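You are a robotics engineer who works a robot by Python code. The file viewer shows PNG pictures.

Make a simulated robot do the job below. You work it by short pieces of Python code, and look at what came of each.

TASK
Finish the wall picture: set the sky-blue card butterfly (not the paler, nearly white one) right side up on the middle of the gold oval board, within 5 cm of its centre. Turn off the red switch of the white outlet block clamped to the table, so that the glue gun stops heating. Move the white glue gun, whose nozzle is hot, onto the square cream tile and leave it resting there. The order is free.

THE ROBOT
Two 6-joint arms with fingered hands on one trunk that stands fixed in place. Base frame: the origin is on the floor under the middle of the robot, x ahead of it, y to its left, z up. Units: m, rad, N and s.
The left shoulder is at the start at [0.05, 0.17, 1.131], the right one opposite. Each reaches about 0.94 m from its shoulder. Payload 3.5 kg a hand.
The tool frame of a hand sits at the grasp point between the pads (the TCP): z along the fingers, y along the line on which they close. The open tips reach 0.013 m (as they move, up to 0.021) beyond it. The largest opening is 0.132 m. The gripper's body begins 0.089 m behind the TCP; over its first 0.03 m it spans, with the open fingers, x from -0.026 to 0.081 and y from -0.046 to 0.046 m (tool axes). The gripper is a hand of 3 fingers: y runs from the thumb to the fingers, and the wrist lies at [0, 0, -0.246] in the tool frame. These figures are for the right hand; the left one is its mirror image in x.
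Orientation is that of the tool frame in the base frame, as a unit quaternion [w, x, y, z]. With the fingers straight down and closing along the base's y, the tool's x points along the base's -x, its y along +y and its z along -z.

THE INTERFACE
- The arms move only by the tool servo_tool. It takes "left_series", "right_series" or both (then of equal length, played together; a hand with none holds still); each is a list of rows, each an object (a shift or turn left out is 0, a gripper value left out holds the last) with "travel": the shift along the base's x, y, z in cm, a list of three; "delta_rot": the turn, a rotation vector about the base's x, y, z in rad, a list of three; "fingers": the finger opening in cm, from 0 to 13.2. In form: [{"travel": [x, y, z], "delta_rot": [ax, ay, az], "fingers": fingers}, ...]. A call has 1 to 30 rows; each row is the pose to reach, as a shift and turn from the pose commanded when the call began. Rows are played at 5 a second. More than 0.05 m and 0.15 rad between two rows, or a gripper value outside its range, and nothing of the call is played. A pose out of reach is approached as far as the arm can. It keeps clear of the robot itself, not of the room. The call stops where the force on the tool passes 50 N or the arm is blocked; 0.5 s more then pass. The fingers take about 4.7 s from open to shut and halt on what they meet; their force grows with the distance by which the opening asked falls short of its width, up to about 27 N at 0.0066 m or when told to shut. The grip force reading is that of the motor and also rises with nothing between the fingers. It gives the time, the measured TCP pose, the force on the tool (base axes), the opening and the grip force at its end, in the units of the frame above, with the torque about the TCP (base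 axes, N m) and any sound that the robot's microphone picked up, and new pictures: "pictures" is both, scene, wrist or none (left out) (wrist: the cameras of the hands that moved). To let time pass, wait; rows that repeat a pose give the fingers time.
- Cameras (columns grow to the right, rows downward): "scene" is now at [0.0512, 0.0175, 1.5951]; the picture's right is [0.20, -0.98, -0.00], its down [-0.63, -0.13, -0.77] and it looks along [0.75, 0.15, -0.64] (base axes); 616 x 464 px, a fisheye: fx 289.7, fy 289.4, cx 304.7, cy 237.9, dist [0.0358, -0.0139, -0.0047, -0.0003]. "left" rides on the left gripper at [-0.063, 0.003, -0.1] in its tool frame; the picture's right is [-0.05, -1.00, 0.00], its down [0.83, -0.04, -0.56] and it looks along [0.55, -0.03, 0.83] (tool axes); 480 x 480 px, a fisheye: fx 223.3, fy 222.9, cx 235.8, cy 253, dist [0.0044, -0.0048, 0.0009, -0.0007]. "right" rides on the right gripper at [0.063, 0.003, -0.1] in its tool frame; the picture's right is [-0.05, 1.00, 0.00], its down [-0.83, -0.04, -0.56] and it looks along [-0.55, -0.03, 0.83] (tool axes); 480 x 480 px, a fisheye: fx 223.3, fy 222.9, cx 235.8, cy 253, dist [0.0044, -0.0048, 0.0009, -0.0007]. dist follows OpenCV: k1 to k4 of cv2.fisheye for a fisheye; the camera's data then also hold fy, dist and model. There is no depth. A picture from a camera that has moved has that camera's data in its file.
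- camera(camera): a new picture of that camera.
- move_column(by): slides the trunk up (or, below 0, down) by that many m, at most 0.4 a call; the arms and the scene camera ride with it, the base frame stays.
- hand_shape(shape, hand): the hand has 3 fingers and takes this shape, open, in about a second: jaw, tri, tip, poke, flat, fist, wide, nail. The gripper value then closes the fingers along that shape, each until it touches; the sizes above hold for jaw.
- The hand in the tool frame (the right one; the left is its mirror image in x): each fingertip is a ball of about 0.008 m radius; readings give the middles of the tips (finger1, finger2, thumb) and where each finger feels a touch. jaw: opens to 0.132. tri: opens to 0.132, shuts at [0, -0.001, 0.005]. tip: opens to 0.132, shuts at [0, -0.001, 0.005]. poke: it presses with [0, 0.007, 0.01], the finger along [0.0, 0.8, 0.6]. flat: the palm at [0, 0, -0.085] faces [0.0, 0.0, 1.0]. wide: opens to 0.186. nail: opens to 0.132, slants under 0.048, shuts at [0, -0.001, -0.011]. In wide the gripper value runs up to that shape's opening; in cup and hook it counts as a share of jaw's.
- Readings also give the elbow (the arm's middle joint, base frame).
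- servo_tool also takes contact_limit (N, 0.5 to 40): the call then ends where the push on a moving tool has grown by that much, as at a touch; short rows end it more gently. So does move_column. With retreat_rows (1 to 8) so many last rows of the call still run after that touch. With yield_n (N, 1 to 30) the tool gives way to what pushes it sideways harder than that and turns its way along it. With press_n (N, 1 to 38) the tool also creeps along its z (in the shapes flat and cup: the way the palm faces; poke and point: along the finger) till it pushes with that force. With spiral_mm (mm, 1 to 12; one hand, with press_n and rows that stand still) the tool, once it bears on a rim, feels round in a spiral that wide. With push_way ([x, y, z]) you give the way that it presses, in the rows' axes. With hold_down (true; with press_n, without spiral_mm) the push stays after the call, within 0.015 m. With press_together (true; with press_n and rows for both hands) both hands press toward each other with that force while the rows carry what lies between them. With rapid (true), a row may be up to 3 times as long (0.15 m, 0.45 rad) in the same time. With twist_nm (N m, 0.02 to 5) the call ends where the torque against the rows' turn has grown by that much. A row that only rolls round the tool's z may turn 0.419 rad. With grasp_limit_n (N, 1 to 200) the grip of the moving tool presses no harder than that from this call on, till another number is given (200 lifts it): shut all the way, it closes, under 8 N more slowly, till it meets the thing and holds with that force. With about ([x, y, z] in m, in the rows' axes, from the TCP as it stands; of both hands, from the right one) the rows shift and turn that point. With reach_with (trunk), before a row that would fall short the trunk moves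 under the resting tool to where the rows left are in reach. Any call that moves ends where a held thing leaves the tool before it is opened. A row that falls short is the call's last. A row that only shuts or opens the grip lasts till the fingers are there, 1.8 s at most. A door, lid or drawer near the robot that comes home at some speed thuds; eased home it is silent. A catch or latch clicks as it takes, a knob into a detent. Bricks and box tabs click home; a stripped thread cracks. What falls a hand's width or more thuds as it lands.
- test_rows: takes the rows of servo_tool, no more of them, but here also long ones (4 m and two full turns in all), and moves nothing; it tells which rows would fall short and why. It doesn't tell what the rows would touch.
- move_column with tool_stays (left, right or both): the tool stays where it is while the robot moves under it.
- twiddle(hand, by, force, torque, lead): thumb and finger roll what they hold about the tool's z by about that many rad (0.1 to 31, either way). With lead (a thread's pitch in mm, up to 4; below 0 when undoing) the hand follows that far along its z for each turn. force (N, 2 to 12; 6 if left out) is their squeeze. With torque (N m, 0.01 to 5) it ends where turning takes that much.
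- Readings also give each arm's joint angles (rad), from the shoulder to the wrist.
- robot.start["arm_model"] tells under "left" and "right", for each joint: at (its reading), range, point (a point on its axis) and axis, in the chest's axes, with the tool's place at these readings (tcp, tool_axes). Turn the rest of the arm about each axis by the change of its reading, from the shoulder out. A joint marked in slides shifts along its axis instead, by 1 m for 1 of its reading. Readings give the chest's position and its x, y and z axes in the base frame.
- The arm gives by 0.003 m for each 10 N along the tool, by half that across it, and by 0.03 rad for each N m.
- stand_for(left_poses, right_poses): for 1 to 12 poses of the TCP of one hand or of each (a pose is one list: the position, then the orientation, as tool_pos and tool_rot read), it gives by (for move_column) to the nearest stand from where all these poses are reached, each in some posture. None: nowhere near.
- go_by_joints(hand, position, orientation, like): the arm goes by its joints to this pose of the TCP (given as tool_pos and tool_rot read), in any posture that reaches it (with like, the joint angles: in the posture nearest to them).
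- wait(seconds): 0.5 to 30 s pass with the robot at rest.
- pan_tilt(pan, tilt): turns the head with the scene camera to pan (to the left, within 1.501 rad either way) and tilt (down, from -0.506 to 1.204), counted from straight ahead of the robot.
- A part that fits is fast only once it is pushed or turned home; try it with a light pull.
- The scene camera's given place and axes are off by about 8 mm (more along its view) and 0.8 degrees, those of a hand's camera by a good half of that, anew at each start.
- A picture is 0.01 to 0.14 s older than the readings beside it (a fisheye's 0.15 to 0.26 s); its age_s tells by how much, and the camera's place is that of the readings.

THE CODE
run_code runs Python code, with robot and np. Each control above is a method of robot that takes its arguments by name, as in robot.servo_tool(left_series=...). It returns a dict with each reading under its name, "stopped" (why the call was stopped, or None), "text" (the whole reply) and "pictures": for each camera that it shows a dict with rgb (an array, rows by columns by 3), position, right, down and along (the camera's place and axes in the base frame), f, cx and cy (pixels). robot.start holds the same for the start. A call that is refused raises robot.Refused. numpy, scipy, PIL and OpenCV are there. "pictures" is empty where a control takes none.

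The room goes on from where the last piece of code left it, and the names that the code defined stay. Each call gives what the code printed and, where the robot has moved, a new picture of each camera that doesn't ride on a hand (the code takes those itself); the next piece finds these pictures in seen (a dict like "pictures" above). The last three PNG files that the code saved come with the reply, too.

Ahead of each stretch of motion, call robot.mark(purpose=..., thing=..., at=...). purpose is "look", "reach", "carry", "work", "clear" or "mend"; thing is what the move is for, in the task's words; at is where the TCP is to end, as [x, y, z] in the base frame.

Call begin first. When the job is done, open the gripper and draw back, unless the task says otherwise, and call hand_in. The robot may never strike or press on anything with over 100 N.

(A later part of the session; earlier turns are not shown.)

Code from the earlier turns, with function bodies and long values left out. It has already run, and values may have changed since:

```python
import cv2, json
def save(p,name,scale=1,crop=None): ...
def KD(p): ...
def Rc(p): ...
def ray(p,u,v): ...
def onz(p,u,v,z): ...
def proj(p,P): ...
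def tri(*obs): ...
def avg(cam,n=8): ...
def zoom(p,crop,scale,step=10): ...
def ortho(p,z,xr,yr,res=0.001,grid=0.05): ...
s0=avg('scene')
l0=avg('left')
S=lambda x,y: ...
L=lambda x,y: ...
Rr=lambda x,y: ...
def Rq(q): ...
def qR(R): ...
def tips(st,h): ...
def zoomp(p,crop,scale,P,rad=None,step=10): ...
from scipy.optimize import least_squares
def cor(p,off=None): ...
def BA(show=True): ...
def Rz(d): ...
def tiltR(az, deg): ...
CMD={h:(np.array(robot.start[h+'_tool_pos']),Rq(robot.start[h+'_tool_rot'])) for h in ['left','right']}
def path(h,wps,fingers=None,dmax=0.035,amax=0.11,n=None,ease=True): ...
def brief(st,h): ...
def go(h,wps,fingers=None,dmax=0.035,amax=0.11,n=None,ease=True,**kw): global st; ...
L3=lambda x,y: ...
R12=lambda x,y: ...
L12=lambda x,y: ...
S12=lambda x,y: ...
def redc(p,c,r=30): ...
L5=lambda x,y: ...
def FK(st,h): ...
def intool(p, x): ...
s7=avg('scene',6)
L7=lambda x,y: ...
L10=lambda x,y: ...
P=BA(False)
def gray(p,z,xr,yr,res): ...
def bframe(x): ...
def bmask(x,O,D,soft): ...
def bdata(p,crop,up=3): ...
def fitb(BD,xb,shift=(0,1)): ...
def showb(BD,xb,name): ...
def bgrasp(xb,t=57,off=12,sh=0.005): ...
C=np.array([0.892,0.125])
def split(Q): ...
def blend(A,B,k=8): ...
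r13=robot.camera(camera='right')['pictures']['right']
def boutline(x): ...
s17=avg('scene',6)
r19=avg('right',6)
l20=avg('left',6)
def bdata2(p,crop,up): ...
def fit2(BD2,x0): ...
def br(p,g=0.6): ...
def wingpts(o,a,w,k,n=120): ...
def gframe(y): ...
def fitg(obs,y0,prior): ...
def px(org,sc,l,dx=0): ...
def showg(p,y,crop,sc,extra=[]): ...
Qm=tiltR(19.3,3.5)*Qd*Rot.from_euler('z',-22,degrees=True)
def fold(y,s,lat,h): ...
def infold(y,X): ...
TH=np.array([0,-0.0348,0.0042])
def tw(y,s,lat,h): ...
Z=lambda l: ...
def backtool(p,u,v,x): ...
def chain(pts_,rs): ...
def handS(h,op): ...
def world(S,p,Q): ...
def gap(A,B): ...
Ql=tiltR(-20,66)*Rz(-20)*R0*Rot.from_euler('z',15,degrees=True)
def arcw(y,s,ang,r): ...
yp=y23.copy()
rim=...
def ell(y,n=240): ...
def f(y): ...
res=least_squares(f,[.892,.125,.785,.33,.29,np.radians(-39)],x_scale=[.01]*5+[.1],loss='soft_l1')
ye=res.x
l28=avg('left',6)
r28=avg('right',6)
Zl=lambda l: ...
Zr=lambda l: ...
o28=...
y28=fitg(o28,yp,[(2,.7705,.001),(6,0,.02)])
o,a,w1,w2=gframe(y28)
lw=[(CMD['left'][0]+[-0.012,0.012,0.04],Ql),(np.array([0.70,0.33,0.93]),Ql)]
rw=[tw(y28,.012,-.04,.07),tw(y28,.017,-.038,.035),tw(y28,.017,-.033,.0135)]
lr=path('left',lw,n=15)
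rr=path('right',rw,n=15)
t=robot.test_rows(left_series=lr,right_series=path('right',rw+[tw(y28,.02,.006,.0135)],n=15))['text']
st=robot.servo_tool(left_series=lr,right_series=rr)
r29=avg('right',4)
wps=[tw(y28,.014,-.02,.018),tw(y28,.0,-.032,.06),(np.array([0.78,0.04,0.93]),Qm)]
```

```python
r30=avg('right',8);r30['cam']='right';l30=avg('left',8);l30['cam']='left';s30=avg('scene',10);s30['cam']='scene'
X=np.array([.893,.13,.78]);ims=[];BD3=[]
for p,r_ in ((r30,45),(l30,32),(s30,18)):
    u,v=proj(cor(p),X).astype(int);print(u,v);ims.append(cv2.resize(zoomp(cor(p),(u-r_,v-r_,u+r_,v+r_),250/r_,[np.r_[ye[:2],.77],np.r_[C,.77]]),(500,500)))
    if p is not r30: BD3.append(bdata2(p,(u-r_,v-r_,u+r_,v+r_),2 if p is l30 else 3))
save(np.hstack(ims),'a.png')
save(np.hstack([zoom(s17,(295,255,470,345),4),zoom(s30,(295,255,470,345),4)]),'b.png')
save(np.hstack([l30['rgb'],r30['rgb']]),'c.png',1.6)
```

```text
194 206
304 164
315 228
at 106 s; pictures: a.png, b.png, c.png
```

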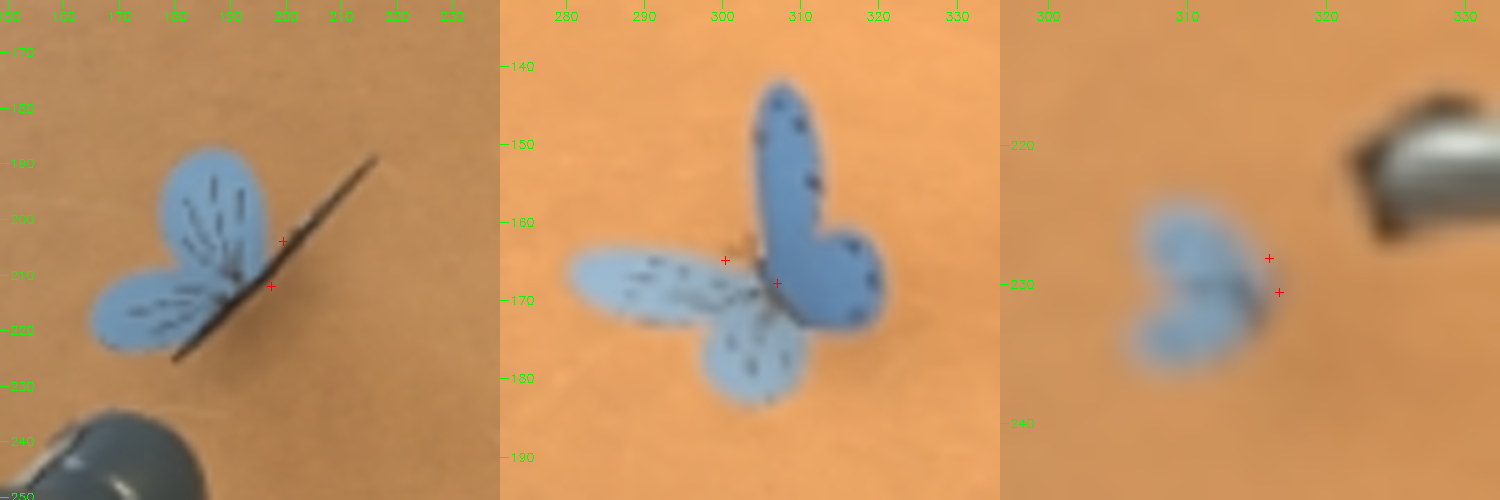

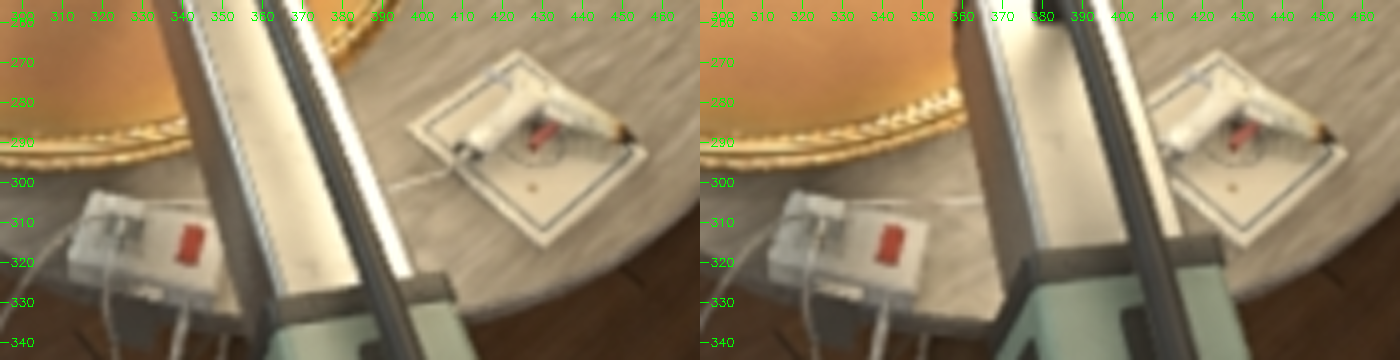

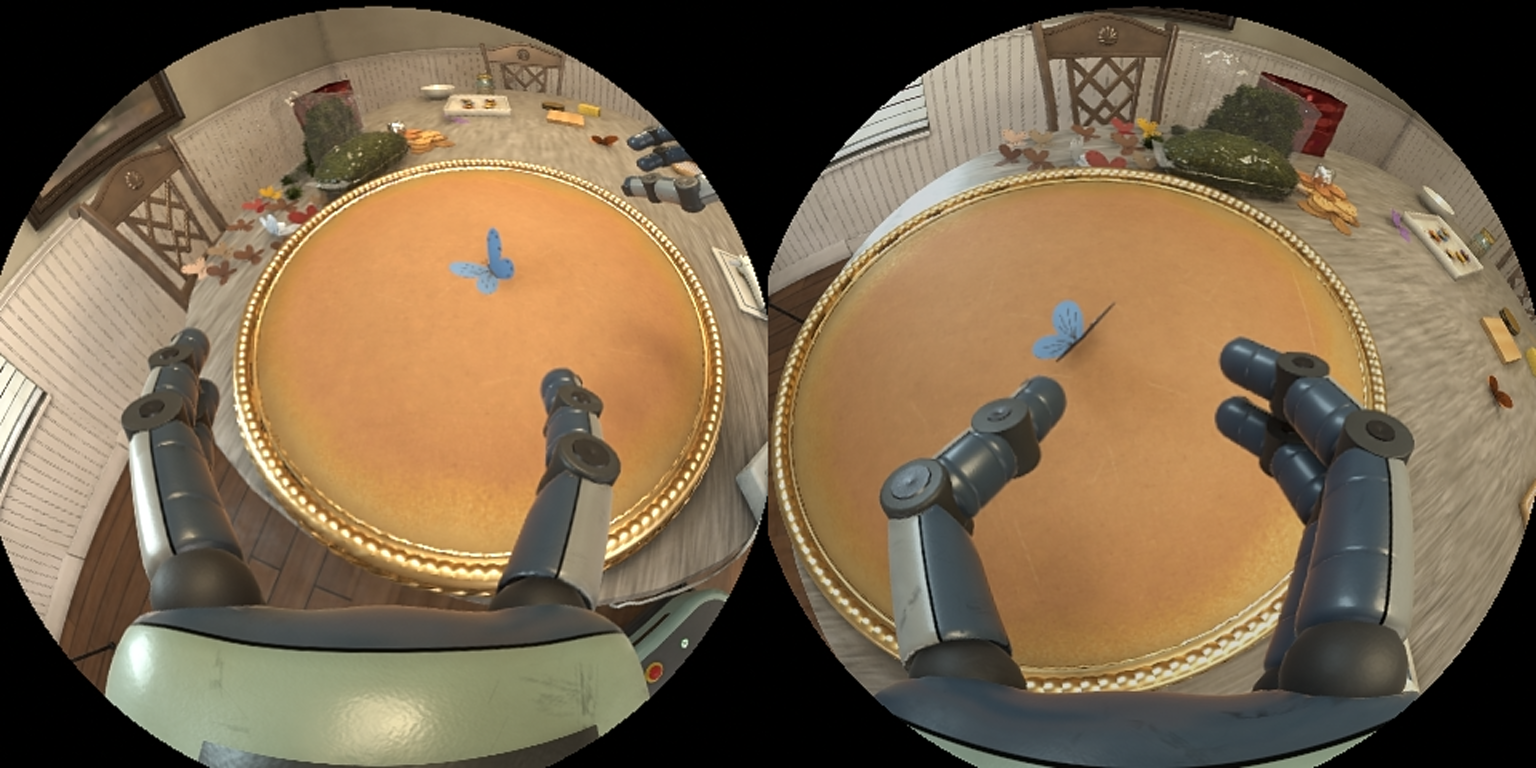

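```python
B,rs=tri((r30,191.5,213.5),(l30,306.3,169.3));print(B,rs,np.linalg.norm(B[:2]-ye[:2]),np.linalg.norm(B[:2]-C))
ims=[]
for p in (s0,s7,s30):
    u,v=np.round(proj(cor(p),P['switch'])).astype(int);print(p['rgb'][v-2:v+3,u-1:u+2].reshape(-1,3).mean(0).round());ims.append(zoom(p,(u-14,v-14,u+14,v+14),14))
save(np.hstack(ims),'a.png')
```

```text
[0.8864 0.132  0.7719] [0.0045, 0.0045] 0.020145009032139817 0.008964373932406025
[188. 106.  80.]
[169.  85.  63.]
[160.  75.  56.]
at 106 s; pictures: a.png
```

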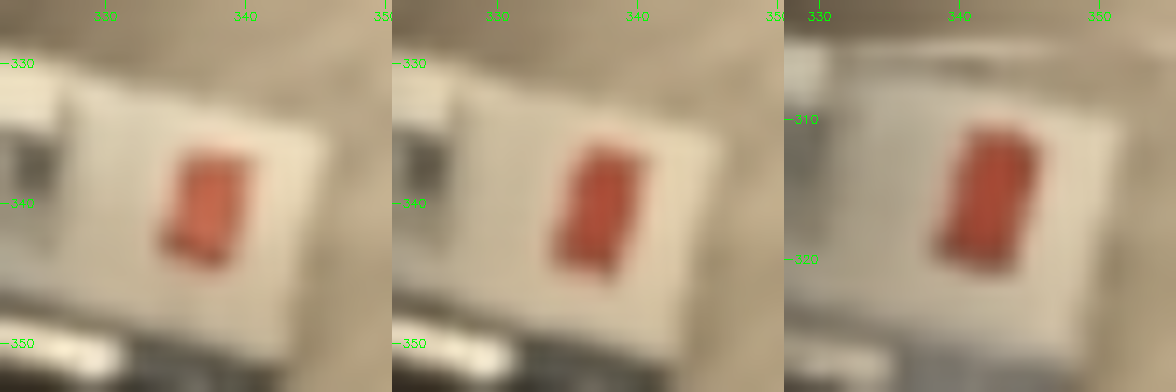

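Request:
hand_in()

```text
Handed in.
```

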